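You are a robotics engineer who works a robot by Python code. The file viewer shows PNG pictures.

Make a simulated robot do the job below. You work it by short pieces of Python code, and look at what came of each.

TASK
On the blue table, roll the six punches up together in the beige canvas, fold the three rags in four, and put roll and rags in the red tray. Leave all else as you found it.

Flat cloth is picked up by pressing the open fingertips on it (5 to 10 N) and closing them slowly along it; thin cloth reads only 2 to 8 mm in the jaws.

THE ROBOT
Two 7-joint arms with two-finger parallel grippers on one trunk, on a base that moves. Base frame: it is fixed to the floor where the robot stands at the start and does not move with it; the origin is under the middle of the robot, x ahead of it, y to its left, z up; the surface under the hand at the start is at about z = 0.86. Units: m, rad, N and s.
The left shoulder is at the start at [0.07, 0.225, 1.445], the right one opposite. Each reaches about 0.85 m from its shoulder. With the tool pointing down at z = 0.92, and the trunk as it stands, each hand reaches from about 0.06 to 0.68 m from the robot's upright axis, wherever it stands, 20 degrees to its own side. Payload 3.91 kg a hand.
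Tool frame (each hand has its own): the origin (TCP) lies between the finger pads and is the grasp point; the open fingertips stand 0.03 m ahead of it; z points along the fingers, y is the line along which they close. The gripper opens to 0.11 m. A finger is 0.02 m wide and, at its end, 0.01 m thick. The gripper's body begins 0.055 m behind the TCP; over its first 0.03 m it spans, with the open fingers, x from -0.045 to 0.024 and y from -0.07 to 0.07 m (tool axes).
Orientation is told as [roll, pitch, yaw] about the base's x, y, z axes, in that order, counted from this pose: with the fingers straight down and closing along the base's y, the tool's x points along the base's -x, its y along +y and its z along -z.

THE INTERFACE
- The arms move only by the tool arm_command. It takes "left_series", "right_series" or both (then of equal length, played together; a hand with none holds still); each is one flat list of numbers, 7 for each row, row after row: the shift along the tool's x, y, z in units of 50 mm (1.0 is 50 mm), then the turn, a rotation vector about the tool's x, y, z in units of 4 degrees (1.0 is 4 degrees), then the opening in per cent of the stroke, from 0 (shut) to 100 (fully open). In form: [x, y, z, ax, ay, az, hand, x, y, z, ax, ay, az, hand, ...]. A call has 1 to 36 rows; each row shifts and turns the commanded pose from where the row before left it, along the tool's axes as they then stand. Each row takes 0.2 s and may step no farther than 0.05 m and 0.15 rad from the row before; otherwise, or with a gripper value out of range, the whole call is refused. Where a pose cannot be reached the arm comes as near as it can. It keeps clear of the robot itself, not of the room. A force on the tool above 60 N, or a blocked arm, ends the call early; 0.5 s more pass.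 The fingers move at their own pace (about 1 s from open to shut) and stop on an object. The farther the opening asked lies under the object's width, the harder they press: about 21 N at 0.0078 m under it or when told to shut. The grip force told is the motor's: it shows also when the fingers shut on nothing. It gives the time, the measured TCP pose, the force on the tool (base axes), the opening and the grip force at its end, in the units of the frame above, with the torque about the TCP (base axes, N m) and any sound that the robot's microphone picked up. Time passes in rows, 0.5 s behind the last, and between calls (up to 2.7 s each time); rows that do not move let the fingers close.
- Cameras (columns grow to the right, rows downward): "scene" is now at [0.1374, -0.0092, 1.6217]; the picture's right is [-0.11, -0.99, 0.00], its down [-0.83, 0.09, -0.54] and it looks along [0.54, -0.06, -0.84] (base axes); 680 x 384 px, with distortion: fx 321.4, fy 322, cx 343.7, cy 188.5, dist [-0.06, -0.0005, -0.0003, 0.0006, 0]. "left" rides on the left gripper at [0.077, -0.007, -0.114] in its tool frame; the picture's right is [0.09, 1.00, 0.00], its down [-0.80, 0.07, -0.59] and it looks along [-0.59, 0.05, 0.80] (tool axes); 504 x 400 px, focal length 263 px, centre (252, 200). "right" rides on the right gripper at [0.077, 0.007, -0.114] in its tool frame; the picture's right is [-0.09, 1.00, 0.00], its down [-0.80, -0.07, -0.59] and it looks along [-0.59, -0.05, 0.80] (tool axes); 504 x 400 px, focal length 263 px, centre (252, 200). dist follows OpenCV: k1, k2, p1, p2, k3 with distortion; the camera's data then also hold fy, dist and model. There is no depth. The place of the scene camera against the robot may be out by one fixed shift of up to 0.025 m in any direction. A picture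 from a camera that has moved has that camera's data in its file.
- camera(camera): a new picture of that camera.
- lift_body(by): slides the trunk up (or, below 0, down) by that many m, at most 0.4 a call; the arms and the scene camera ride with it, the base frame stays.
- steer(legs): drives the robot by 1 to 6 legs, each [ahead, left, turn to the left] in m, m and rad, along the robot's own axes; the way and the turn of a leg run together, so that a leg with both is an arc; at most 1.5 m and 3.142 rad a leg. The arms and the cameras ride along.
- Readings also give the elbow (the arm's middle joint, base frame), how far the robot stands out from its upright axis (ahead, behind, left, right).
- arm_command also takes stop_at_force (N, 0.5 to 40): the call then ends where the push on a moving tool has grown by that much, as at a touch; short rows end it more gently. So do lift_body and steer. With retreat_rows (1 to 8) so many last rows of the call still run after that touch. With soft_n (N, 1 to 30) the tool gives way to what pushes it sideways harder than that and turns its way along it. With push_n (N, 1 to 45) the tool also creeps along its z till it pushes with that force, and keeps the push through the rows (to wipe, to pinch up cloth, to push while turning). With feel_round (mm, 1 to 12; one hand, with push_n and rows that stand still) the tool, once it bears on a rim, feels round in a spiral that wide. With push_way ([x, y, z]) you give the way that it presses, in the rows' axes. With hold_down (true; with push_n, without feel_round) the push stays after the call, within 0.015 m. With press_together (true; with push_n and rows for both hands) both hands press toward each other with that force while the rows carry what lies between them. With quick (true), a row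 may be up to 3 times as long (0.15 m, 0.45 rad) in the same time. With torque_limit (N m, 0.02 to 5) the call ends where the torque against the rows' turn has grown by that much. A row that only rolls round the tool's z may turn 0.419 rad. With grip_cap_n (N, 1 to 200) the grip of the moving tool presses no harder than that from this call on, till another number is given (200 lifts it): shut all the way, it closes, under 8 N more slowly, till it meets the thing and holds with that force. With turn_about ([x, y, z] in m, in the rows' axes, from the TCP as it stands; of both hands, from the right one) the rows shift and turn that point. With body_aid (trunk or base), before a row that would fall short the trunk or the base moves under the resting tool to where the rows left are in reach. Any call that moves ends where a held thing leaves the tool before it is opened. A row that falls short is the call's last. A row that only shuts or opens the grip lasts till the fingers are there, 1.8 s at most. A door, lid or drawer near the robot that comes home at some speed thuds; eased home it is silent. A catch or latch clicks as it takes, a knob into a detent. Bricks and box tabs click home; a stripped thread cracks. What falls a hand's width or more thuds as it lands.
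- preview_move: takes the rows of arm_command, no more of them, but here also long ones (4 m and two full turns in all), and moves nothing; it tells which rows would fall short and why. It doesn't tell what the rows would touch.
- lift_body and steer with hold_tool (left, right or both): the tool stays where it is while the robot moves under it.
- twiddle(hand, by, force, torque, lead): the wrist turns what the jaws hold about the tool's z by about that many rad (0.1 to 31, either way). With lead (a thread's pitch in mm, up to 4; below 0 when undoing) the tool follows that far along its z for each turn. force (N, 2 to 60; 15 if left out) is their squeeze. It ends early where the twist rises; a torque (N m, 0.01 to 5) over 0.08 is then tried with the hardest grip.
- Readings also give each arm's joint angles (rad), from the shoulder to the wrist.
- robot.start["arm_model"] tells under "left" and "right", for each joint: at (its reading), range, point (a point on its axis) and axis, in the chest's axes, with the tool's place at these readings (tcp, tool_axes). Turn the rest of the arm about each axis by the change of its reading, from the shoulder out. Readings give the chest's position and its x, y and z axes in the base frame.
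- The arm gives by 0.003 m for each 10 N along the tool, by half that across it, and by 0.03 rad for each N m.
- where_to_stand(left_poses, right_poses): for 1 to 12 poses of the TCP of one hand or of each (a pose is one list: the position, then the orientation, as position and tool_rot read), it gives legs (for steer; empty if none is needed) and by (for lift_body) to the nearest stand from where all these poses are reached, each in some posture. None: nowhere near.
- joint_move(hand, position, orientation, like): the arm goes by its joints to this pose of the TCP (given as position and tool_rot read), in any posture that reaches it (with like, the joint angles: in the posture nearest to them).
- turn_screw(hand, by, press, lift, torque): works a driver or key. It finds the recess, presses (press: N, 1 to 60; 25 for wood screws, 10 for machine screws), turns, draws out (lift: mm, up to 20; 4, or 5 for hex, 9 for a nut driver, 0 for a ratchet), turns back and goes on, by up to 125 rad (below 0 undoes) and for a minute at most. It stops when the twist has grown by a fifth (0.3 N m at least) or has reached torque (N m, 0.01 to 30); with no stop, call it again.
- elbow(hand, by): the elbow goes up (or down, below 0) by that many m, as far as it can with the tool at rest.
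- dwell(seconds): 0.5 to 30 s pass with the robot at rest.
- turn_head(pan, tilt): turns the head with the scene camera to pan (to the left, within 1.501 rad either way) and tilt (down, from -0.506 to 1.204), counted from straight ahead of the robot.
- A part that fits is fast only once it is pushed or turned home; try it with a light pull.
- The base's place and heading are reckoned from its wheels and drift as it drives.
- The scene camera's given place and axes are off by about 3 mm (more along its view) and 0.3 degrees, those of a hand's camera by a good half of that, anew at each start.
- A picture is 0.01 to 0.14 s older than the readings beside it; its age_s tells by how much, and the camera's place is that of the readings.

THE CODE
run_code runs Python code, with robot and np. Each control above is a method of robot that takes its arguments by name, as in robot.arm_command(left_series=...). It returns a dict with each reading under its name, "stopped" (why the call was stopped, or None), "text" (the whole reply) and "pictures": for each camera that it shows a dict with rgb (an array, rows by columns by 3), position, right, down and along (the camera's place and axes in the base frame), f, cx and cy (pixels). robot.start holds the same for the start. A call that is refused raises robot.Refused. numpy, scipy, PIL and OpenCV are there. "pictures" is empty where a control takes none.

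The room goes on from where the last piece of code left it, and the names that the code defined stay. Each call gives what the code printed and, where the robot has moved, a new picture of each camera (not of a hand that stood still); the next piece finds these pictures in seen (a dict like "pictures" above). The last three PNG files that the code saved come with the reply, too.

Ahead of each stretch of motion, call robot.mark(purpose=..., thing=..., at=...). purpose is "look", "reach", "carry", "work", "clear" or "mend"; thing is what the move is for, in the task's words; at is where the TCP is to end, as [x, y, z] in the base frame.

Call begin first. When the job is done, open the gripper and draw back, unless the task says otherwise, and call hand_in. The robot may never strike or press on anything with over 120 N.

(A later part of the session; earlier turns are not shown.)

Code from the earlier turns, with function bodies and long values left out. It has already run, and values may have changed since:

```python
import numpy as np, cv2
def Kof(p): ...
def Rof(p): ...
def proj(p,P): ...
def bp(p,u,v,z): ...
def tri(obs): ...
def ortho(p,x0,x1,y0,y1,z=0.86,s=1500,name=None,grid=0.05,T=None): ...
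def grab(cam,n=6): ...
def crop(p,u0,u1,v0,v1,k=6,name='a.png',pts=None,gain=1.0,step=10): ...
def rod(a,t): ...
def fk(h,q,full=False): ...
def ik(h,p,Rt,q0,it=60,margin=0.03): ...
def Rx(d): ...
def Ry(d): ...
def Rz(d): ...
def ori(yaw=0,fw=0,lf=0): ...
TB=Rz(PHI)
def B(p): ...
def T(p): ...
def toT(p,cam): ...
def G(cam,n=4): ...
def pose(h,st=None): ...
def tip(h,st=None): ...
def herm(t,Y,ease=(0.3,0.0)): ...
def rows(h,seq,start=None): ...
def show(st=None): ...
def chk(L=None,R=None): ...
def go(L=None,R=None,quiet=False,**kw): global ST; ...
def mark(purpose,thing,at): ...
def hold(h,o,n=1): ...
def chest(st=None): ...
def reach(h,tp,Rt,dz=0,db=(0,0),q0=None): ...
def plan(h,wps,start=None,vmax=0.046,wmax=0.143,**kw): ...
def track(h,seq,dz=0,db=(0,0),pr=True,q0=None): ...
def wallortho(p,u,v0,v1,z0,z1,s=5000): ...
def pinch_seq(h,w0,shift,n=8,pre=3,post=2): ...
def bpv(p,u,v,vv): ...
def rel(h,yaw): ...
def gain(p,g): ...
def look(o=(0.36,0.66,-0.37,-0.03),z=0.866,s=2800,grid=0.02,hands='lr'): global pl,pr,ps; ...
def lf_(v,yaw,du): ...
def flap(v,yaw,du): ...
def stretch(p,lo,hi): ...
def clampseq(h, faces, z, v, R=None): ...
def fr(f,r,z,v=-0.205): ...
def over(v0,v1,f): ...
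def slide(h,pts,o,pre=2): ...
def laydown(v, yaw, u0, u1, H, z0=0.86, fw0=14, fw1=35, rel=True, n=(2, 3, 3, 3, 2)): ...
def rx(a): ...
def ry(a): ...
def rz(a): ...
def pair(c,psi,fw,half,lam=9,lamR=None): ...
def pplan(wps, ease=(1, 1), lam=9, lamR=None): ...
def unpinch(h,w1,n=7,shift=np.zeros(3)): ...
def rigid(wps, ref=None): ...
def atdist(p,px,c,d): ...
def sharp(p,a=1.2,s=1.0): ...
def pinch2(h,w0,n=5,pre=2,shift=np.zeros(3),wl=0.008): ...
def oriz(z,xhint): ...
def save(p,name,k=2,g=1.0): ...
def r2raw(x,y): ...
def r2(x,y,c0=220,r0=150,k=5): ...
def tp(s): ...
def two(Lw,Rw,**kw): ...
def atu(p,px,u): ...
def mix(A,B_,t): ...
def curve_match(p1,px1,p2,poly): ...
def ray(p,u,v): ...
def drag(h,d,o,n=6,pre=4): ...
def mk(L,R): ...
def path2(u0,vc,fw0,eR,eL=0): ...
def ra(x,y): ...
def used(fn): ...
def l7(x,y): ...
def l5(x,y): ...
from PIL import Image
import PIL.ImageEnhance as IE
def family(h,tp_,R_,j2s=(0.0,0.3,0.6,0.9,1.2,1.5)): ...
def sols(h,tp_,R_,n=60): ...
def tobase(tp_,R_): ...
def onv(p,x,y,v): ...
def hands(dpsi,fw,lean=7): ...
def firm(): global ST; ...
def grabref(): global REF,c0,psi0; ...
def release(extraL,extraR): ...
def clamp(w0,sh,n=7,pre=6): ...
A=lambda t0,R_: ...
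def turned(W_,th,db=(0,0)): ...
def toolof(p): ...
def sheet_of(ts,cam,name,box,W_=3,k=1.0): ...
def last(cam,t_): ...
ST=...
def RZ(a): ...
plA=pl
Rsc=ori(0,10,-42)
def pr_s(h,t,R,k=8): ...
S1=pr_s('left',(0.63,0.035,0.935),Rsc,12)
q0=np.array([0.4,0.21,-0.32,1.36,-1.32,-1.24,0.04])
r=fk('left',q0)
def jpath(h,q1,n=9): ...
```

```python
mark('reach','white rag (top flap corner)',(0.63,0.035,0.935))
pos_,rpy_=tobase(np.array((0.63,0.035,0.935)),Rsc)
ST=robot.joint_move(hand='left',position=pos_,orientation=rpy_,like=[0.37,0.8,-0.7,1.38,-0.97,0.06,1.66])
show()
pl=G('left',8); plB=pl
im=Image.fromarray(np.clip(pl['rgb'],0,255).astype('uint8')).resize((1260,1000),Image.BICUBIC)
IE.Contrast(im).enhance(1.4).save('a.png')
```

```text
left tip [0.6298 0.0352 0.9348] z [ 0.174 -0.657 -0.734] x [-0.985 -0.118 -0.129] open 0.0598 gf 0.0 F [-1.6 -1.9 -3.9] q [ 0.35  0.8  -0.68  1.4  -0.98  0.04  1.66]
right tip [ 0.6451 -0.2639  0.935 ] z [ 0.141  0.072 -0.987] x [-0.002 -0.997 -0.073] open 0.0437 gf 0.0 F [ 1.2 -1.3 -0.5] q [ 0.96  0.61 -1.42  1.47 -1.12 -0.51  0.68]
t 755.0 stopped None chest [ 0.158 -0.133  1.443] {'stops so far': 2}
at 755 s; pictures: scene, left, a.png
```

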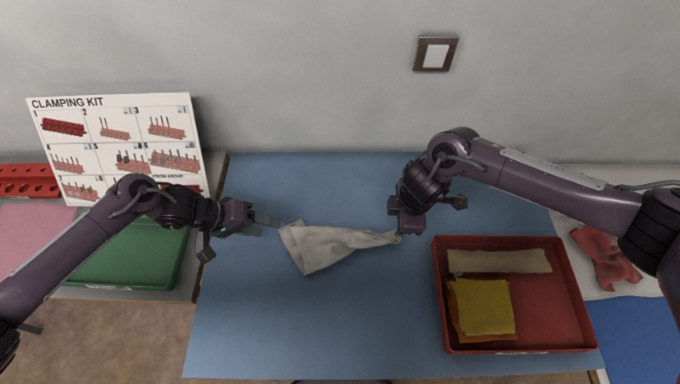

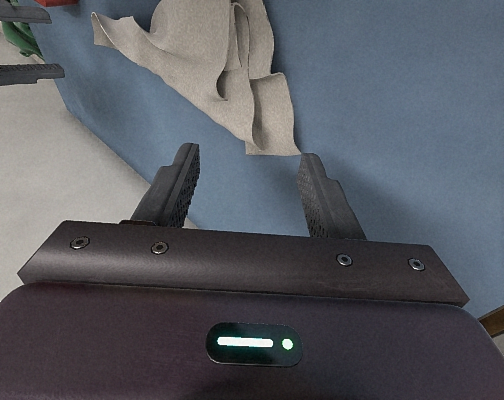

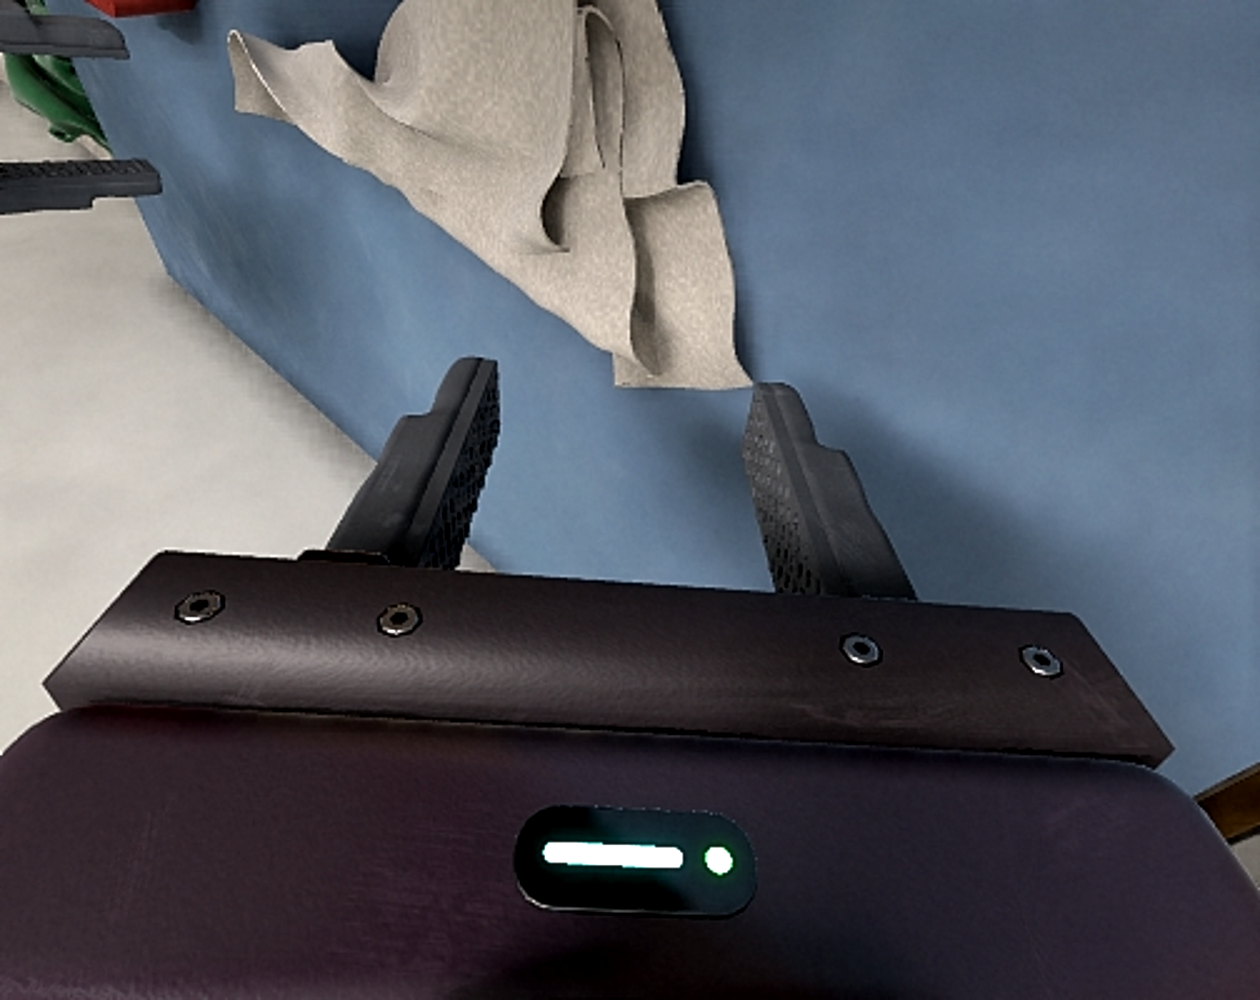

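```python
im=Image.fromarray(np.clip(plB['rgb'],0,255).astype('uint8')).crop((180,0,310,165)).resize((1040,1320),Image.BICUBIC)
IE.Contrast(im).enhance(1.6).save('a.png')
```

```text
at 755 s; pictures: a.png
```

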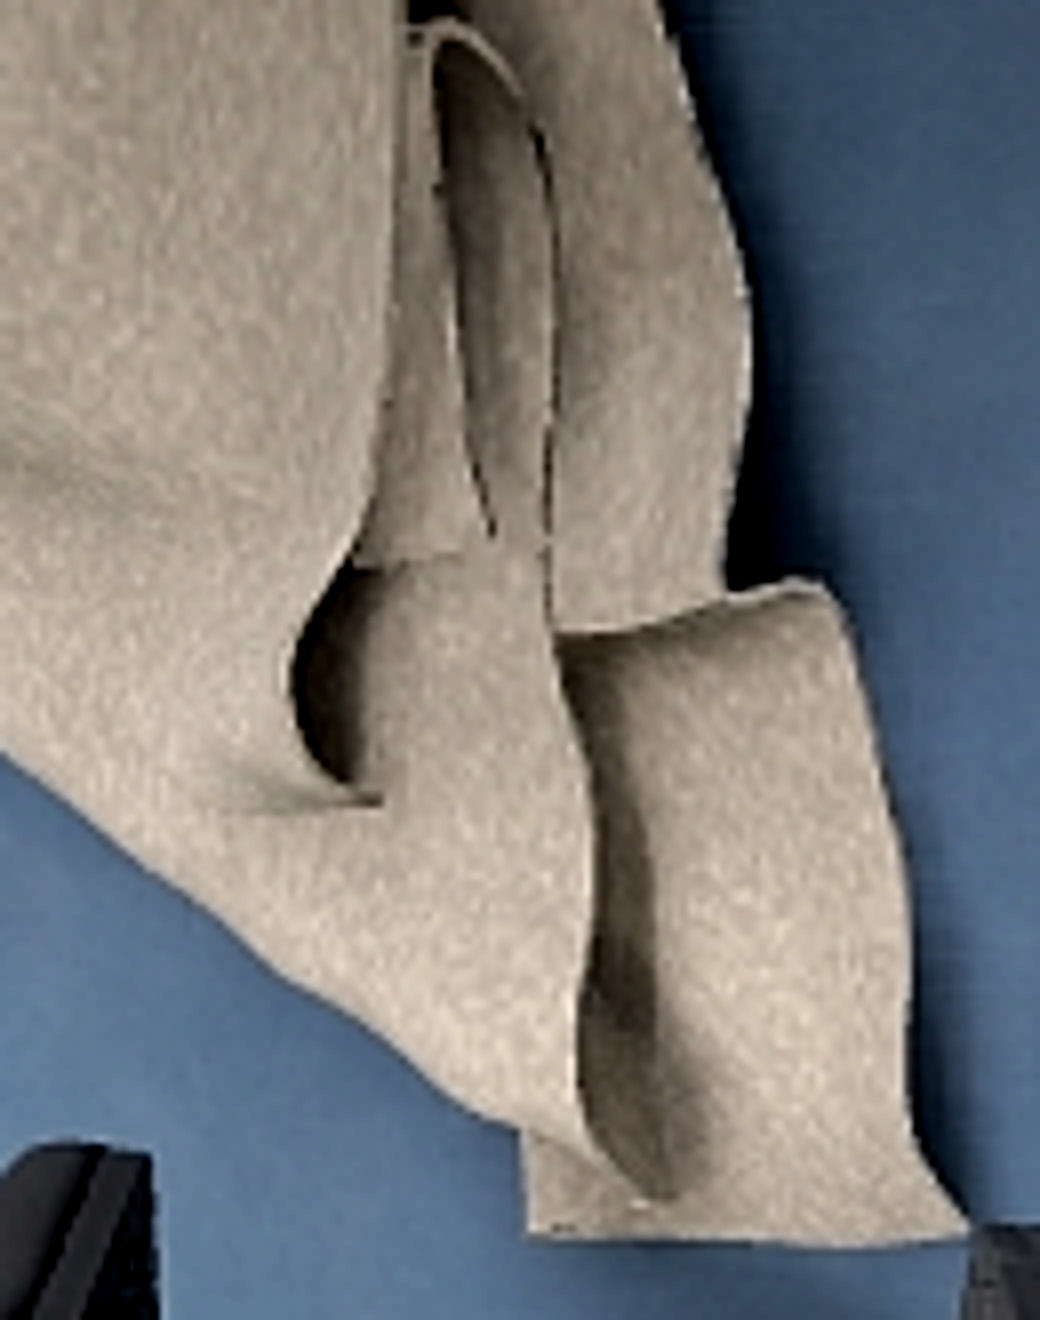

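```python
print('C',tri([(plA,149,140),(plB,241.5,67.3)]))
print('D',tri([(plA,212.5,59.5),(plB,301,153.6)]))
print('Cf',tri([(plA,103,151),(plB,235,3)]))
print('ridge',tri([(plA,141,99),(plB,281,72.5)]))
print('F2',tri([(plA,246.5,131.5),(plB,246,154.3)]))
# hem curve matching
hA=np.array([(110,153.5),(125,154),(140,154),(147,155),(153,157.5),(160,161.5),(166,163.5),(172,164.5)])
hB=np.array([(229.3,5),(229,20),(228.8,35),(228,50),(226.5,62),(224,69),(219.5,75),(217,81),(216.5,86),(217.5,91),(220,95),(224,98.5),(227.5,100)])
tt=np.linspace(0,len(hB)-1,120); hBi=np.c_[np.interp(tt,range(len(hB)),hB[:,0]),np.interp(tt,range(len(hB)),hB[:,1])]
for a in hA:
    best=min(((tri([(plA,*a),(plB,*b)]),b) for b in hBi),key=lambda r:np.max(np.abs(r[0][1])))
    print(a,np.round(best[1],1),np.round(best[0][0],4),np.round(best[0][1],4))
print('A',[np.round(bp(plB,227.5,100,z),3).tolist() for z in (0.875,0.88,0.885,0.89)])
print('apex',[np.round(bp(plB,216.5,86,z),3).tolist() for z in (0.88,0.885,0.89,0.895)])
```

```text
C (array([ 0.6068, -0.0306,  0.8792]), [array([-0.2,  0.6]), array([0.6, 0.4])])
D (array([0.6598, 0.0314, 0.8663]), [array([-0.1,  0.4]), array([0.3, 0.2])])
Cf (array([ 0.5684, -0.0423,  0.8772]), [array([-0.2,  0.3]), array([0.4, 0.3])])
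ridge (array([ 0.6036, -0.0008,  0.8681]), [array([-0.3,  0.7]), array([0.6, 0.5])])
F2 (array([ 0.6906, -0.0249,  0.8713]), [array([-0.3,  0.7]), array([0.5, 0.4])])
[110.  153.5] [229.   20.1] [ 0.5767 -0.0391  0.8862] [[ 0.1 -0.1]
 [-0.1 -0.1]]
[125. 154.] [228.7  36.8] [ 0.5874 -0.0405  0.8846] [[-0.   0.1]
 [ 0.1  0. ]]
[140. 154.] [227.2  56.4] [ 0.5997 -0.039   0.8871] [[-0.   0.1]
 [ 0.1  0. ]]
[147. 155.] [224.9  66.5] [ 0.6058 -0.0378  0.8906] [[ 0.  0.]
 [ 0. -0.]]
[153.  157.5] [216.9  82.3] [ 0.6126 -0.0322  0.9038] [[ 0.  0.]
 [ 0. -0.]]
[160.  161.5] [225.4  65.1] [ 0.6129 -0.0539  0.8748] [[ 0.  0.]
 [ 0. -0.]]
[166.  163.5] [216.8  83.3] [ 0.6203 -0.0445  0.893 ] [[ 0.  0.]
 [ 0. -0.]]
[172.  164.5] [216.8  87.3] [ 0.6249 -0.0468  0.891 ] [[ 0.  0.]
 [-0. -0.]]
A [[0.642, -0.05, 0.875], [0.638, -0.045, 0.88], [0.635, -0.04, 0.885], [0.631, -0.035, 0.89]]
apex [[0.631, -0.059, 0.88], [0.628, -0.054, 0.885], [0.625, -0.048, 0.89], [0.621, -0.043, 0.895]]
at 755 s; pictures: none, as the robot has not moved
```

```python
pr=G('right',8); prB=pr
a=Image.fromarray(np.clip(pr['rgb'],0,255).astype('uint8')).crop((225,90,325,240)).resize((700,1050),Image.BICUBIC)
b=Image.fromarray(np.clip(plB['rgb'],0,255).astype('uint8')).crop((80,0,180,100)).resize((700,700),Image.BICUBIC)
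c=Image.new('RGB',(1400,1050)); c.paste(a,(0,0)); c.paste(b,(700,0)); IE.Contrast(c).enhance(1.5).save('a.png')
print('B',tri([(pr,245.5,124.5),(plB,94,44.5)]))
```

```text
B (array([ 0.6531, -0.2698,  0.8948]), [array([ 3.1, -1.1]), array([0.3, 2.2])])
at 755 s; pictures: a.png
```

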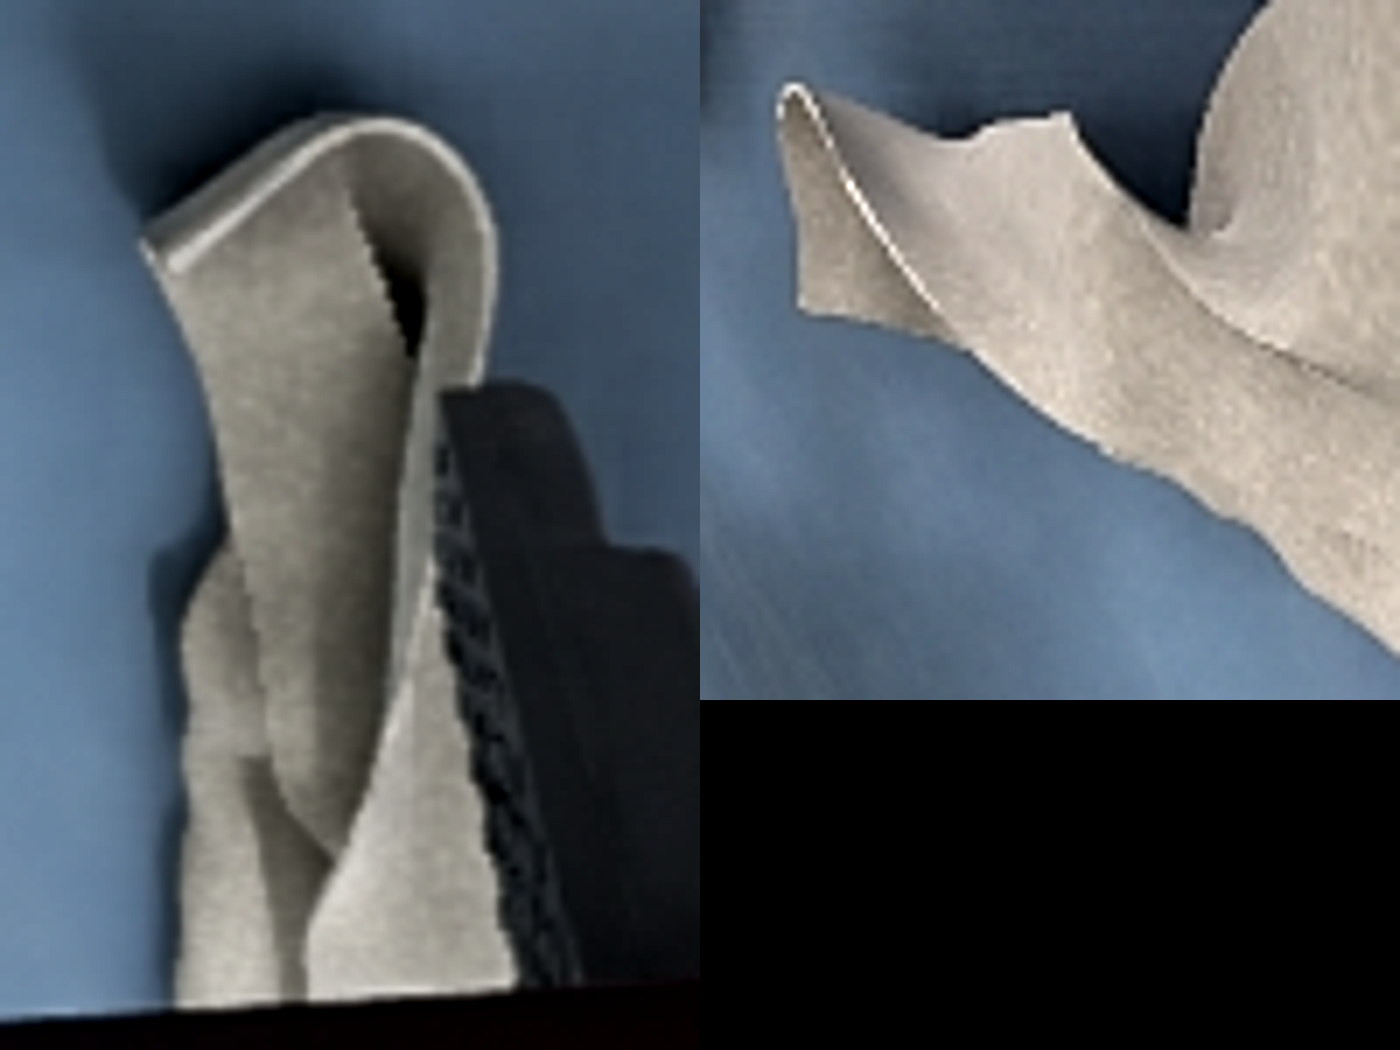

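```python
Rs2=ori(0,0,-58); ys=Rs2[:,1]; print(np.round(Rs2,2))
def lowtip(P,w,R=Rs2): return np.array(P)-w/2*R[:,1]
RB=ori(195,8,0)
for nm,(x,y) in dict(B=(245.5,124.5),w1=(262,116),w2=(277,108),w3=(290,113),w4=(295.5,126)).items(): print(nm,np.round(bp(prB,x,y,0.895),3))
Lw=[(lowtip((0.619,-0.012,0.903),0.03),Rs2,0.03,12)]
Rw=[((0.648,-0.272,0.922),RB,0.026,12)]
L=plan('left',Lw); R=plan('right',Rw); print(len(L),len(R))
n=max(len(L),len(R)); Lw[0]=Lw[0][:3]+(n,); Rw[0]=Rw[0][:3]+(n,)
L=plan('left',Lw); R=plan('right',Rw)
t=chk(L,R)['text']; print('short' in t)
print(np.round(np.array(track('left',L,pr=False))[[0,-1]],2)); print(np.round(np.array(track('right',R,pr=False))[[0,5,-1]],2))
```

```text
[[-1.    0.    0.  ]
 [ 0.    0.53 -0.85]
 [ 0.   -0.85 -0.53]]
B [ 0.655 -0.269  0.895]
w1 [ 0.643 -0.275  0.895]
w2 [ 0.632 -0.28   0.895]
w3 [ 0.624 -0.276  0.895]
w4 [ 0.62  -0.267  0.895]
12 15
left 15 rows; max step 0.005 m 0.024 rad
right 15 rows; max step 0.001 m 0.136 rad
every row is in reach
False
[[ 0.37  0.78 -0.69  1.36 -0.99  0.07  1.65  0.26]
 [ 0.55  0.57 -0.83  0.91 -1.16  0.39  1.43  0.29]]
[[ 0.98  0.6  -1.44  1.45 -1.11 -0.49  0.57  0.25]
 [ 1.08  0.57 -1.59  1.43 -1.08 -0.42 -0.01  0.25]
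 [ 1.23  0.52 -1.86  1.43 -0.99 -0.33 -0.96  0.15]]
at 755 s; pictures: scene
```

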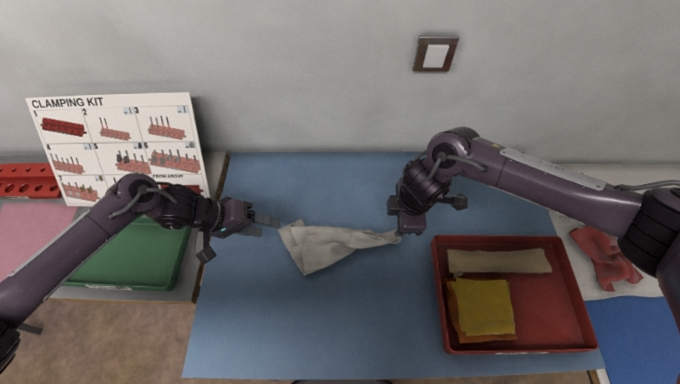

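```python
Lfull=plan('left',Lw+[(lowtip((0.619,-0.034,0.8845),0.03),Rs2,0.03,4),(lowtip((0.625,-0.058,0.884),0.03),Rs2,0.03,5)])
print(np.round(np.array(track('left',Lfull,pr=False))[-1],2))
mark('reach','white rag (two neighbouring corners)',Lw[0][0])
go(L,R,quiet=True); show()
def crop(p,box,k,name,c=1.5):
    im=Image.fromarray(np.clip(p['rgb'],0,255).astype('uint8')).crop(box); im=im.resize((im.width*k,im.height*k),Image.BICUBIC); IE.Contrast(im).enhance(c).save(name)
pl=G('left',6); pr=G('right',6); plC=pl; prC=pr
crop(pl,(160,40,340,220),6,'a.png'); crop(pr,(160,50,340,230),6,'b.png')
```

```text
[ 0.58  0.45 -0.88  0.81 -1.1   0.36  1.42  0.02]
left tip [ 0.6195 -0.0201  0.9158] z [-0.002 -0.851 -0.526] x [-1.     0.004 -0.002] open 0.0298 gf 0.0 F [-2.  -1.8 -2.1] q [ 0.54  0.57 -0.83  0.92 -1.16  0.39  1.42]
right tip [ 0.6477 -0.2725  0.9221] z [ 0.138 -0.002 -0.99 ] x [0.957 0.258 0.133] open 0.027 gf 0.1 F [0.1 0.1 0.7] q [ 1.23  0.53 -1.85  1.44 -0.99 -0.35 -0.96]
t 759.2 stopped None chest [ 0.159 -0.133  1.443] {"left joints allow a turn about the tool's z of": [5.76, -1.745], "right joints allow a turn about the tool's z of": [6.283, -2.443], 'stops so far': 2}
at 759 s; pictures: scene, right, left, a.png, b.png
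```

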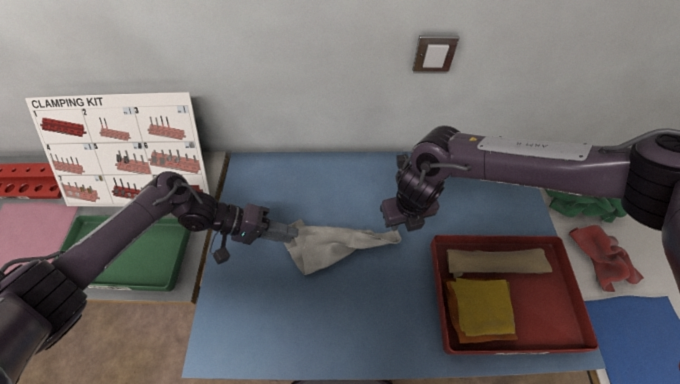

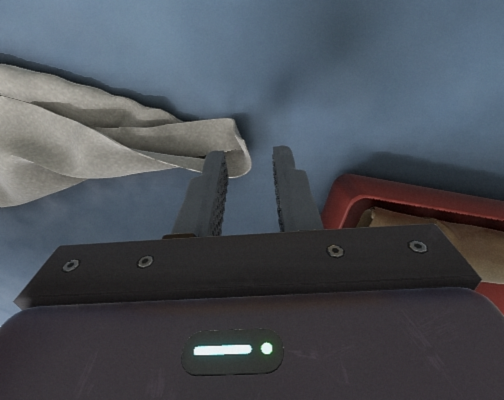

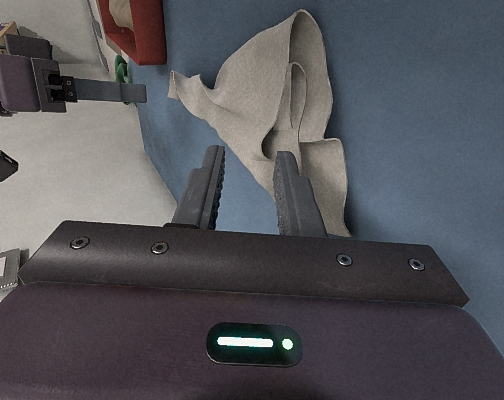

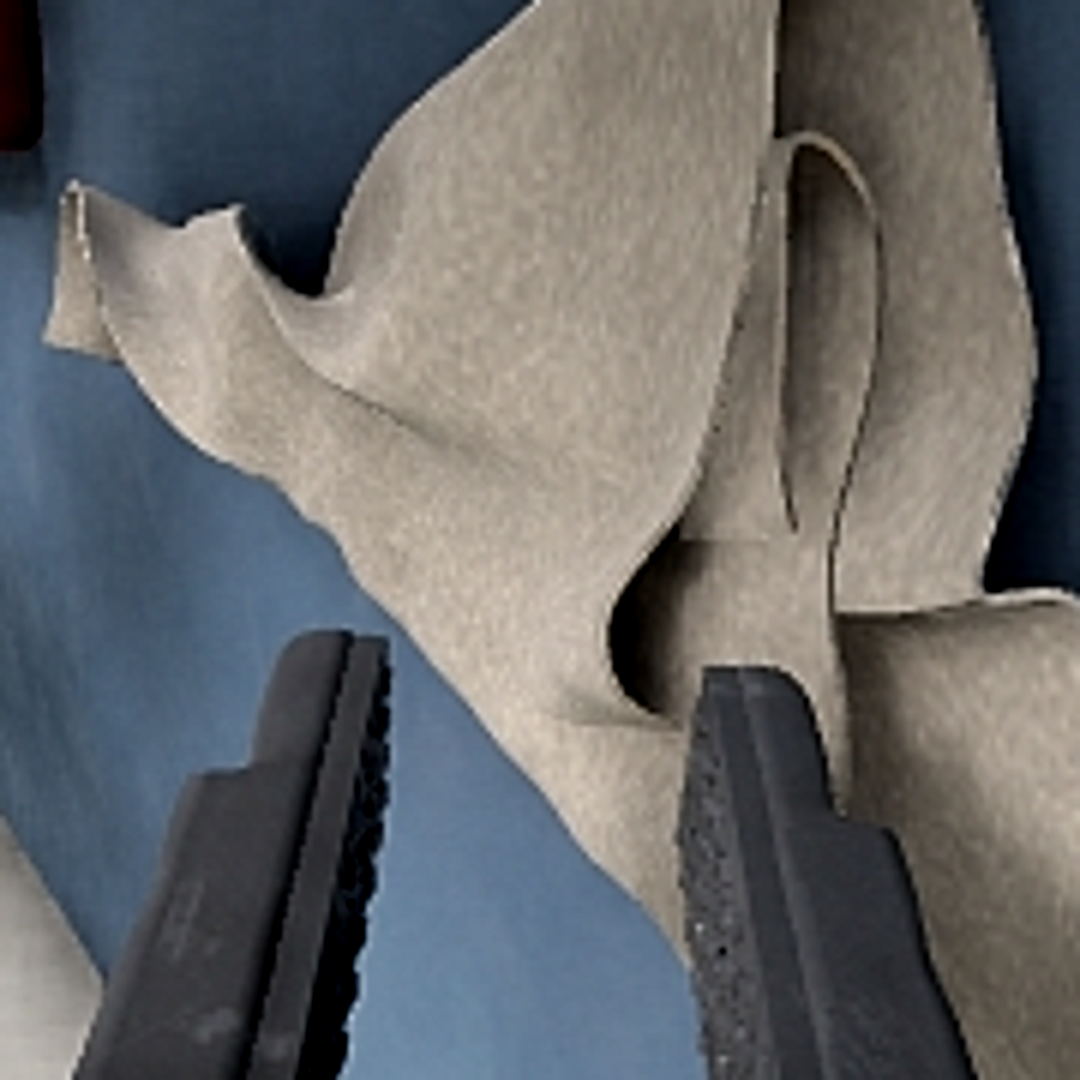

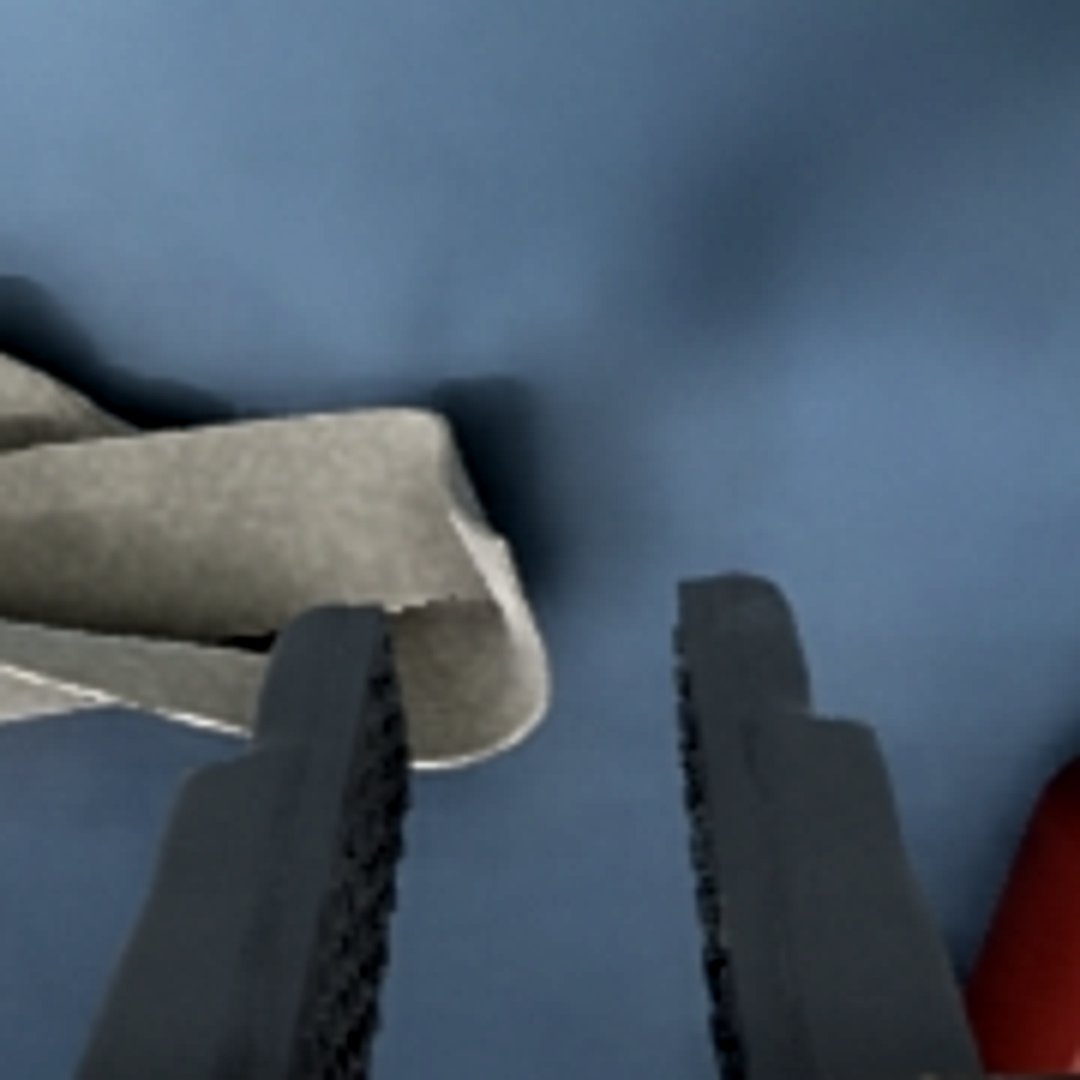

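```python
def match(p1,pts1,p2,poly2):
    poly2=np.array(poly2,float); tt=np.linspace(0,len(poly2)-1,100); P=np.c_[np.interp(tt,range(len(poly2)),poly2[:,0]),np.interp(tt,range(len(poly2)),poly2[:,1])]
    for a in pts1:
        best=min(((tri([(p1,*a),(p2,*b)]),b) for b in P),key=lambda r:np.max(np.abs(r[0][1])))
        print(np.round(a,1),np.round(best[1],1),np.round(best[0][0],4),np.round(np.max(np.abs(best[0][1])),1))
print('B',tri([(prB,245.5,124.5),(prC,233.3,118.7)]))
print('B2',tri([(prB,249.5,128.5),(prC,235,135)]))
match(prB,[(262,117),(272,110),(282,107.5),(290,113),(295.5,126)],prC,[(235,135),(240,143),(246,154),(251,163),(249,171),(242,176),(232,178),(200,172)])
print('C',tri([(plA,149,140),(plC,292.7,129.5)]),'A',tri([(plB,227.5,100),(plC,274.5,161.8)]))
match(plC,[(277,118),(272.5,127),(266,134),(262.3,141),(261.3,147),(263,153),(268,158.5)],plA,[(110,153.5),(125,154),(140,154),(147,155),(153,157.5),(160,161.5),(166,163.5),(172,164.5),(178,163),(184,159)])
```

```text
B (array([ 0.6609, -0.2567,  0.8684]), [array([0.1, 0.1]), array([ 0.2, -0.2])])
B2 (array([ 0.6539, -0.2603,  0.8853]), [array([1.1, 1.1]), array([ 1.3, -1.1])])
[262 117] [235. 135.] [ 0.6472 -0.2599  0.8627] 0.4
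[272 110] [242.5 147.6] [ 0.6386 -0.2671  0.866 ] 0.0
[282.  107.5] [250.4 165.6] [ 0.6298 -0.2748  0.881 ] 0.1
[290 113] [245.3 173.6] [ 0.6238 -0.2718  0.8844] 0.0
[295.5 126. ] [233.3 177.7] [ 0.6199 -0.2629  0.8869] 0.1
C (array([ 0.6073, -0.0298,  0.8795]), [array([ 0.1, -0.2]), array([-0.2, -0.2])]) A (array([ 0.6454, -0.0543,  0.8708]), [array([0.3, 0.7]), array([-0.1, -0.8])])
[277 118] [143.8 154.5] [ 0.6024 -0.0402  0.8858] 0.0
[272.5 127. ] [152.5 157.3] [ 0.6092 -0.042   0.8872] 0.0
[266 134] [153.  157.5] [ 0.6111 -0.037   0.8958] 0.0
[262.3 141. ] [165.5 163.3] [ 0.6198 -0.0445  0.8928] 0.0
[261.3 147. ] [172.5 164.4] [ 0.6254 -0.0461  0.8918] 0.0
[263 153] [178.5 162.6] [ 0.6303 -0.0455  0.8901] 0.0
[268.  158.5] [184. 159.] [ 0.635  -0.0442  0.8859] 0.2
at 759 s; pictures: none, as the robot has not moved
```

```python
match(prC,[(200,172),(180,166.5),(160,161)],prB,[(295.5,126),(294,145),(289,165),(282,190),(277,203),(273,212)])
RB=ori(200,8,0)
Lw=[(lowtip((0.619,-0.032,0.8845),0.03),Rs2,0.03,4),(lowtip((0.620,-0.048,0.8835),0.03),Rs2,0.03,3),(lowtip((0.624,-0.058,0.8835),0.03),Rs2,0.03,3)]
Rw=[((0.651,-0.2555,0.893),RB,0.027,10)]
L=plan('left',Lw); R=plan('right',Rw)
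mark('reach','white rag (two neighbouring corners)',Lw[-1][0])
go(L,R,quiet=True); show()
pl=G('left',6); pr=G('right',6)
crop(pl,(160,40,340,220),6,'a.png'); crop(pr,(160,50,340,230),6,'b.png')
```

```text
[200 172] [290.2 160.4] [ 0.6237 -0.2377  0.894 ] 0.1
[180.  166.5] [285.3 178.1] [ 0.6276 -0.2238  0.8985] 0.1
[160 161] [280.6 193.7] [ 0.6315 -0.2111  0.9029] 0.0
left tip [ 0.6244 -0.0664  0.896 ] z [-0.    -0.847 -0.531] x [-1.    -0.001  0.002] open 0.0298 gf 0.0 F [-3.2 -0.1 -3.1] q [ 0.56  0.46 -0.86  0.85 -1.1   0.35  1.43]
right tip [ 0.6512 -0.2562  0.8927] z [ 0.139 -0.001 -0.99 ] x [0.93  0.344 0.131] open 0.027 gf 0.0 F [ 0.7 -0.7  1.3] q [ 1.19  0.44 -1.89  1.33 -0.93 -0.34 -1.06]
t 761.7 stopped None chest [ 0.159 -0.133  1.443] {"left joints allow a turn about the tool's z of": [5.76, -1.92], "right joints allow a turn about the tool's z of": [6.283, -2.269], 'stops so far': 2}
at 762 s; pictures: scene, right, left, a.png, b.png
```

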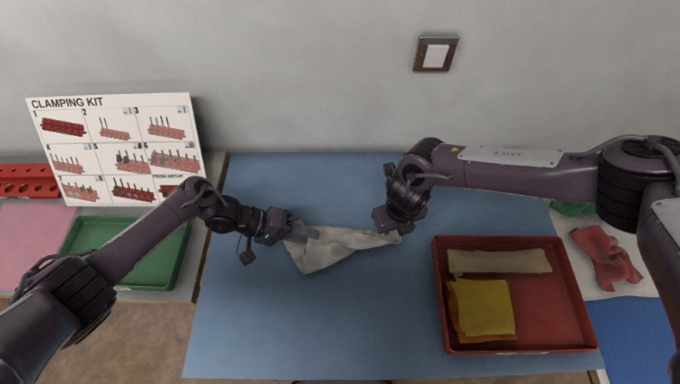

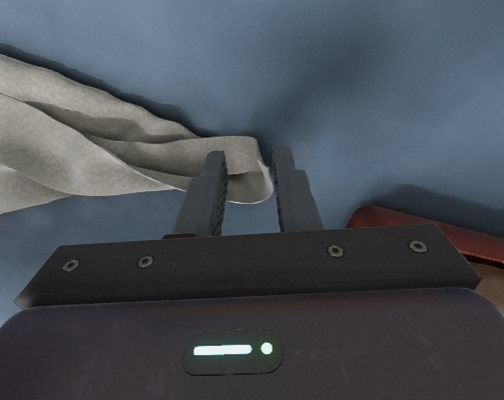

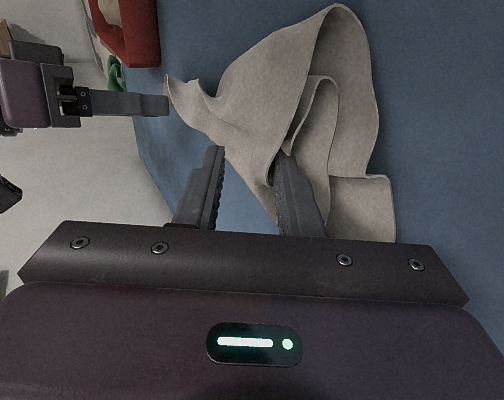

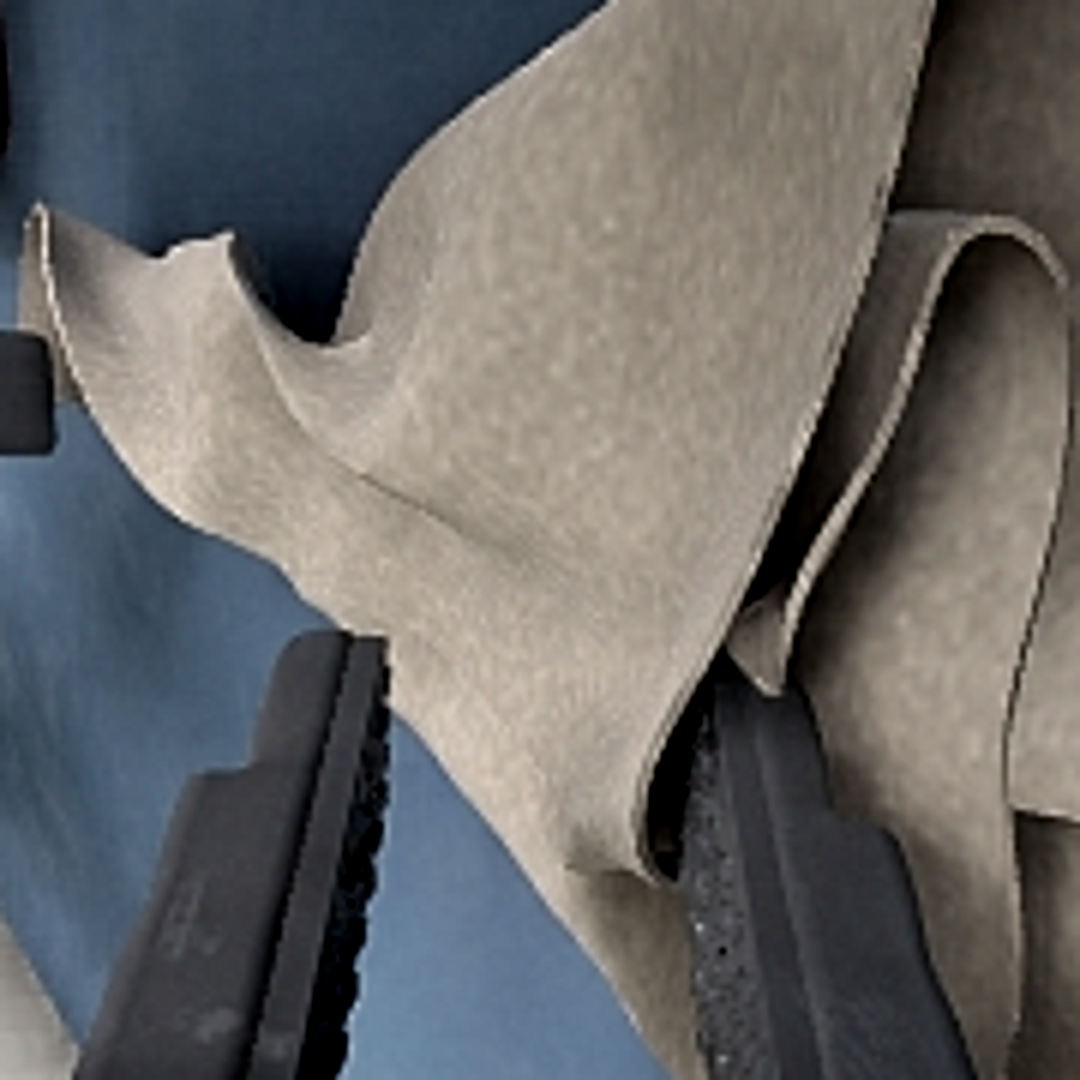

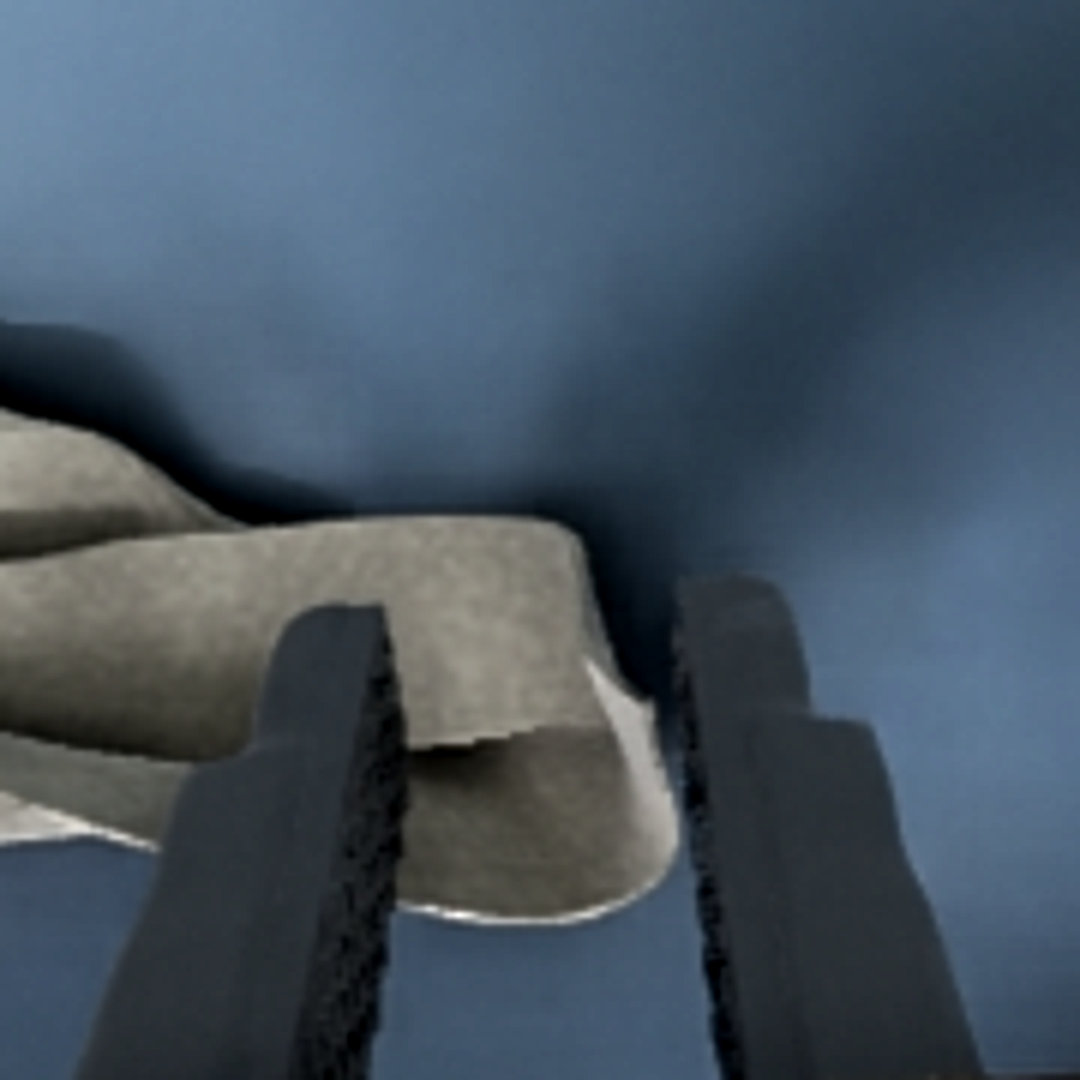

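```python
def prj(p,P):
    from scipy.optimize import least_squares
    P=np.array(P,float)
    return least_squares(lambda xy:(np.array(bp(p,xy[0],xy[1],P[2]))-P)[:2],[252,150]).x
for P in [(0.6024,-0.0402,0.8858),(0.611,-0.04,0.891),(0.6198,-0.0445,0.8928),(0.6303,-0.0455,0.89),(0.635,-0.0442,0.886),(0.64,-0.046,0.879)]:
    x=prj(pl,P); print(P,np.round(x,1),np.round((x-[160,40])*6))
print('A',tri([(plC,274.5,161.8),(pl,271.5,187.5)]))
print('M',tri([(plC,302,10),(pl,338,4)]), 'C', tri([(plC,292.7,129.5),(pl,289.7,156)]))
```

```text
(0.6024, -0.0402, 0.8858) [300.3 142.5] [842. 615.]
(0.611, -0.04, 0.891) [289.9 159.3] [779. 716.]
(0.6198, -0.0445, 0.8928) [279.6 170.4] [718. 783.]
(0.6303, -0.0455, 0.89) [279.6 184.2] [718. 865.]
(0.635, -0.0442, 0.886) [285.  190.3] [750. 902.]
(0.64, -0.046, 0.879) [290.7 192.7] [784. 916.]
A (array([ 0.6555, -0.0709,  0.8653]), [array([-7.4, -0.2]), array([8.9, 0.3])])
M (array([ 0.5428, -0.0535,  0.8675]), [array([0. , 1.6]), array([ 0.1, -2.2])]) C (array([ 0.6113, -0.0403,  0.8804]), [array([-11.4,   0.1]), array([14.7,  0.2])])
at 762 s; pictures: none, as the robot has not moved
```

```python
def atU(p,x,y,u):
    a=np.array(bp(p,x,y,0.86)); b=np.array(bp(p,x,y,0.92)); t=(u-a[0])/(b[0]-a[0]); return a+t*(b-a)
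T0=tip('left')
for nm,(x,y),us in [('A',(271.5,187.5),(0.636,0.639,0.642)),('apex',(266.5,176),(0.626,0.629,0.632)),('C',(289.7,156),(0.607,0.61)),('tipnear',(278,151),(0.6144,)),('tipfar',(273.3,184),(0.6344,))]:
    for u in us:
        P=atU(pl,x,y,u); print(nm,np.round(P,3),'tool',np.round(Rs2.T@(P-T0),4))
ps=G('scene',8); crop(ps,(265,205,345,285),13,'a.png'); crop(pl,(250,130,310,210),14,'b.png',1.0)
```

```text
A [ 0.636 -0.051  0.891] tool [-0.0116  0.0124 -0.0101]
A [ 0.639 -0.055  0.888] tool [-0.0146  0.013  -0.0056]
A [ 0.642 -0.058  0.885] tool [-0.0176  0.0137 -0.001 ]
apex [ 0.626 -0.051  0.897] tool [-0.0016  0.0079 -0.0136]
apex [ 0.629 -0.055  0.893] tool [-0.0046  0.0085 -0.0086]
apex [ 0.632 -0.059  0.89 ] tool [-0.0076  0.0091 -0.0036]
C [ 0.607 -0.037  0.894] tool [ 0.0174  0.0169 -0.024 ]
C [ 0.61  -0.042  0.89 ] tool [ 0.0144  0.0181 -0.0179]
tipnear [ 0.614 -0.056  0.886] tool [ 0.01    0.0137 -0.0038]
tipfar [ 0.634 -0.052  0.889] tool [-0.01    0.0134 -0.0085]
at 762 s; pictures: a.png, b.png
```

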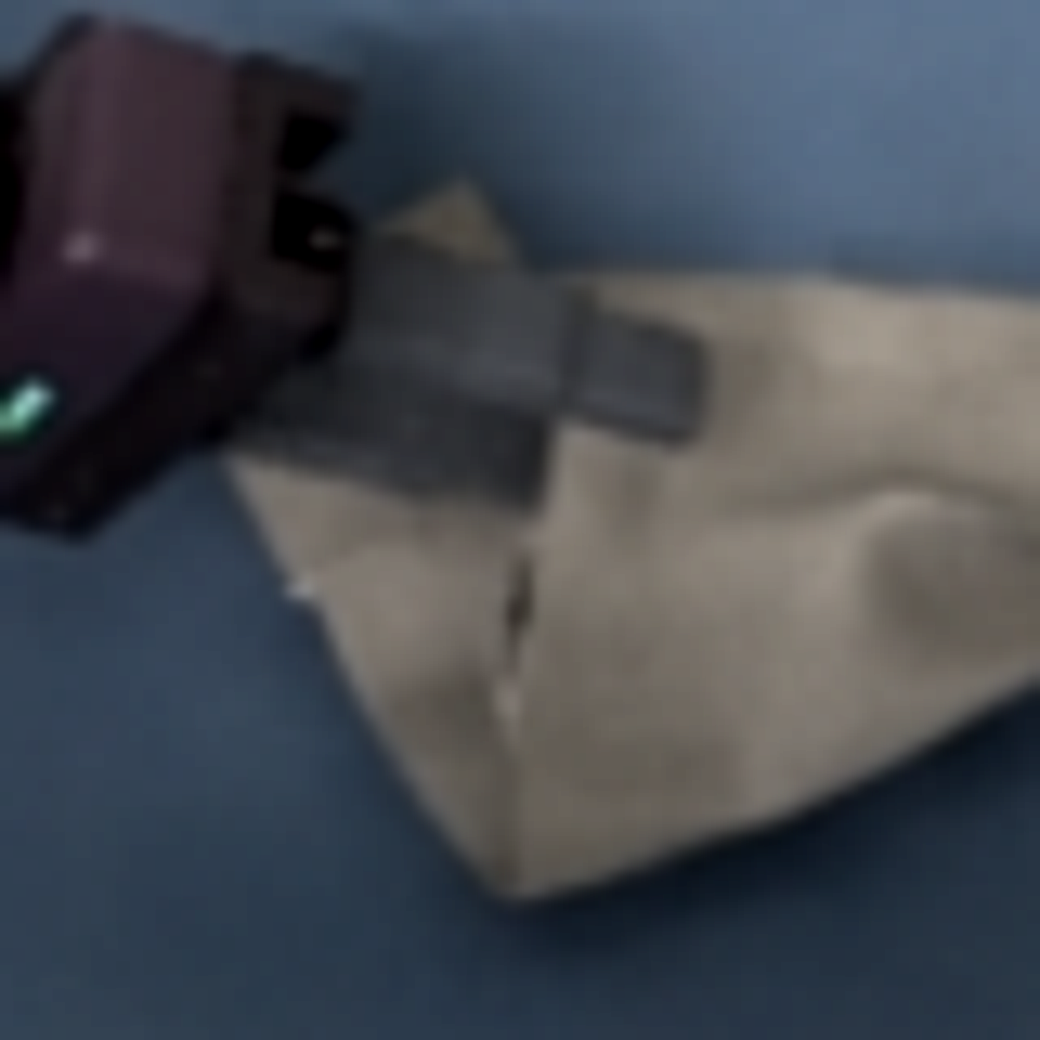

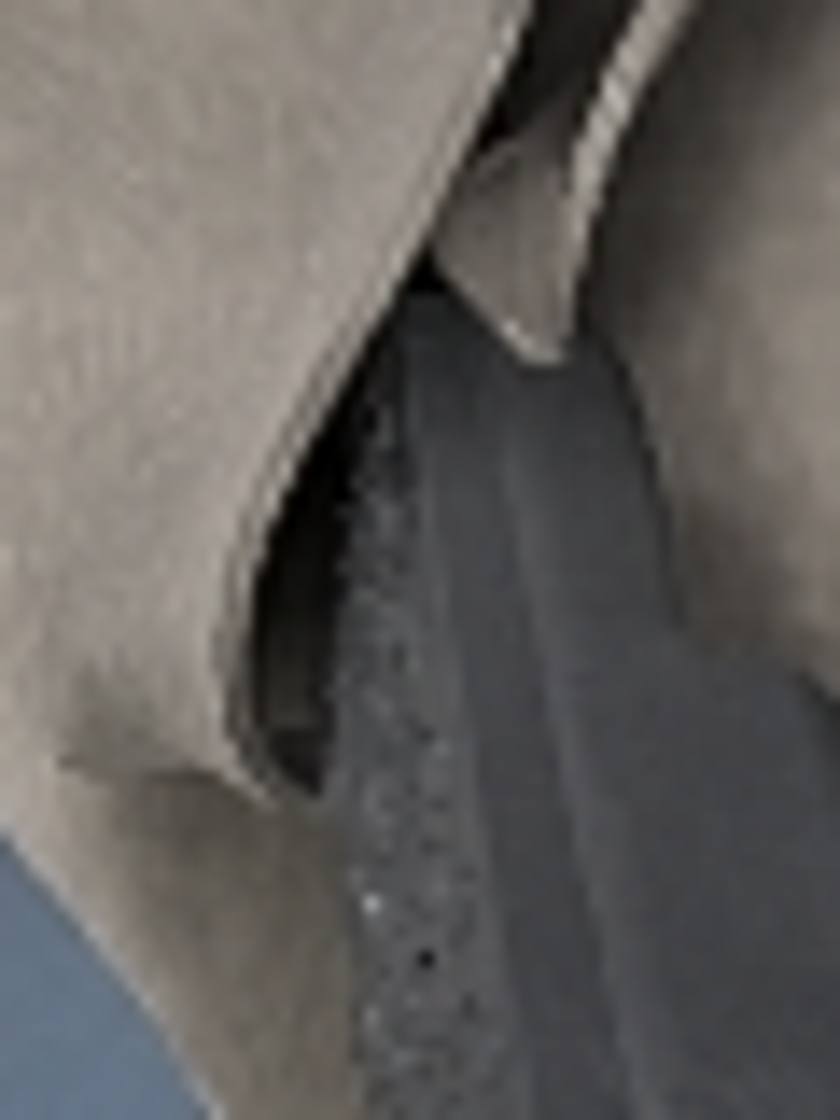

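```python
T1=T0+np.array([0.004,-0.011,0.001])
L=plan('left',[(T1,Rs2,0.028,3),(T1+[0,-0.001,-0.003],Rs2,0.012,2),(T1+[0,-0.001,-0.003],Rs2,0.0,2)])
mark('reach','white rag (corner A)',T1)
go(L,None,quiet=True); show()
pl=G('left',6); crop(pl,(190,70,340,220),7,'a.png')
```

```text
left tip [ 0.6279 -0.0783  0.894 ] z [-0.001 -0.848 -0.53 ] x [-1.    -0.     0.003] open 0.002 gf 20.8 F [-1.5 -0.9 -2. ] q [ 0.57  0.43 -0.87  0.82 -1.09  0.34  1.43]
right tip [ 0.6514 -0.256   0.8929] z [ 0.139 -0.001 -0.99 ] x [0.93  0.344 0.131] open 0.027 gf 0.0 F [ 0.7 -0.8  1.3] q [ 1.19  0.44 -1.89  1.33 -0.93 -0.34 -1.06]
t 763.8 stopped None chest [ 0.159 -0.133  1.443] {'left_mean force': [-0.96, -0.93, -1.51], 'right_mean force': [0.83, -0.49, 1.43], "left joints allow a turn about the tool's z of": [5.76, -1.92], 'stops so far': 2}
at 764 s; pictures: scene, left, a.png
```

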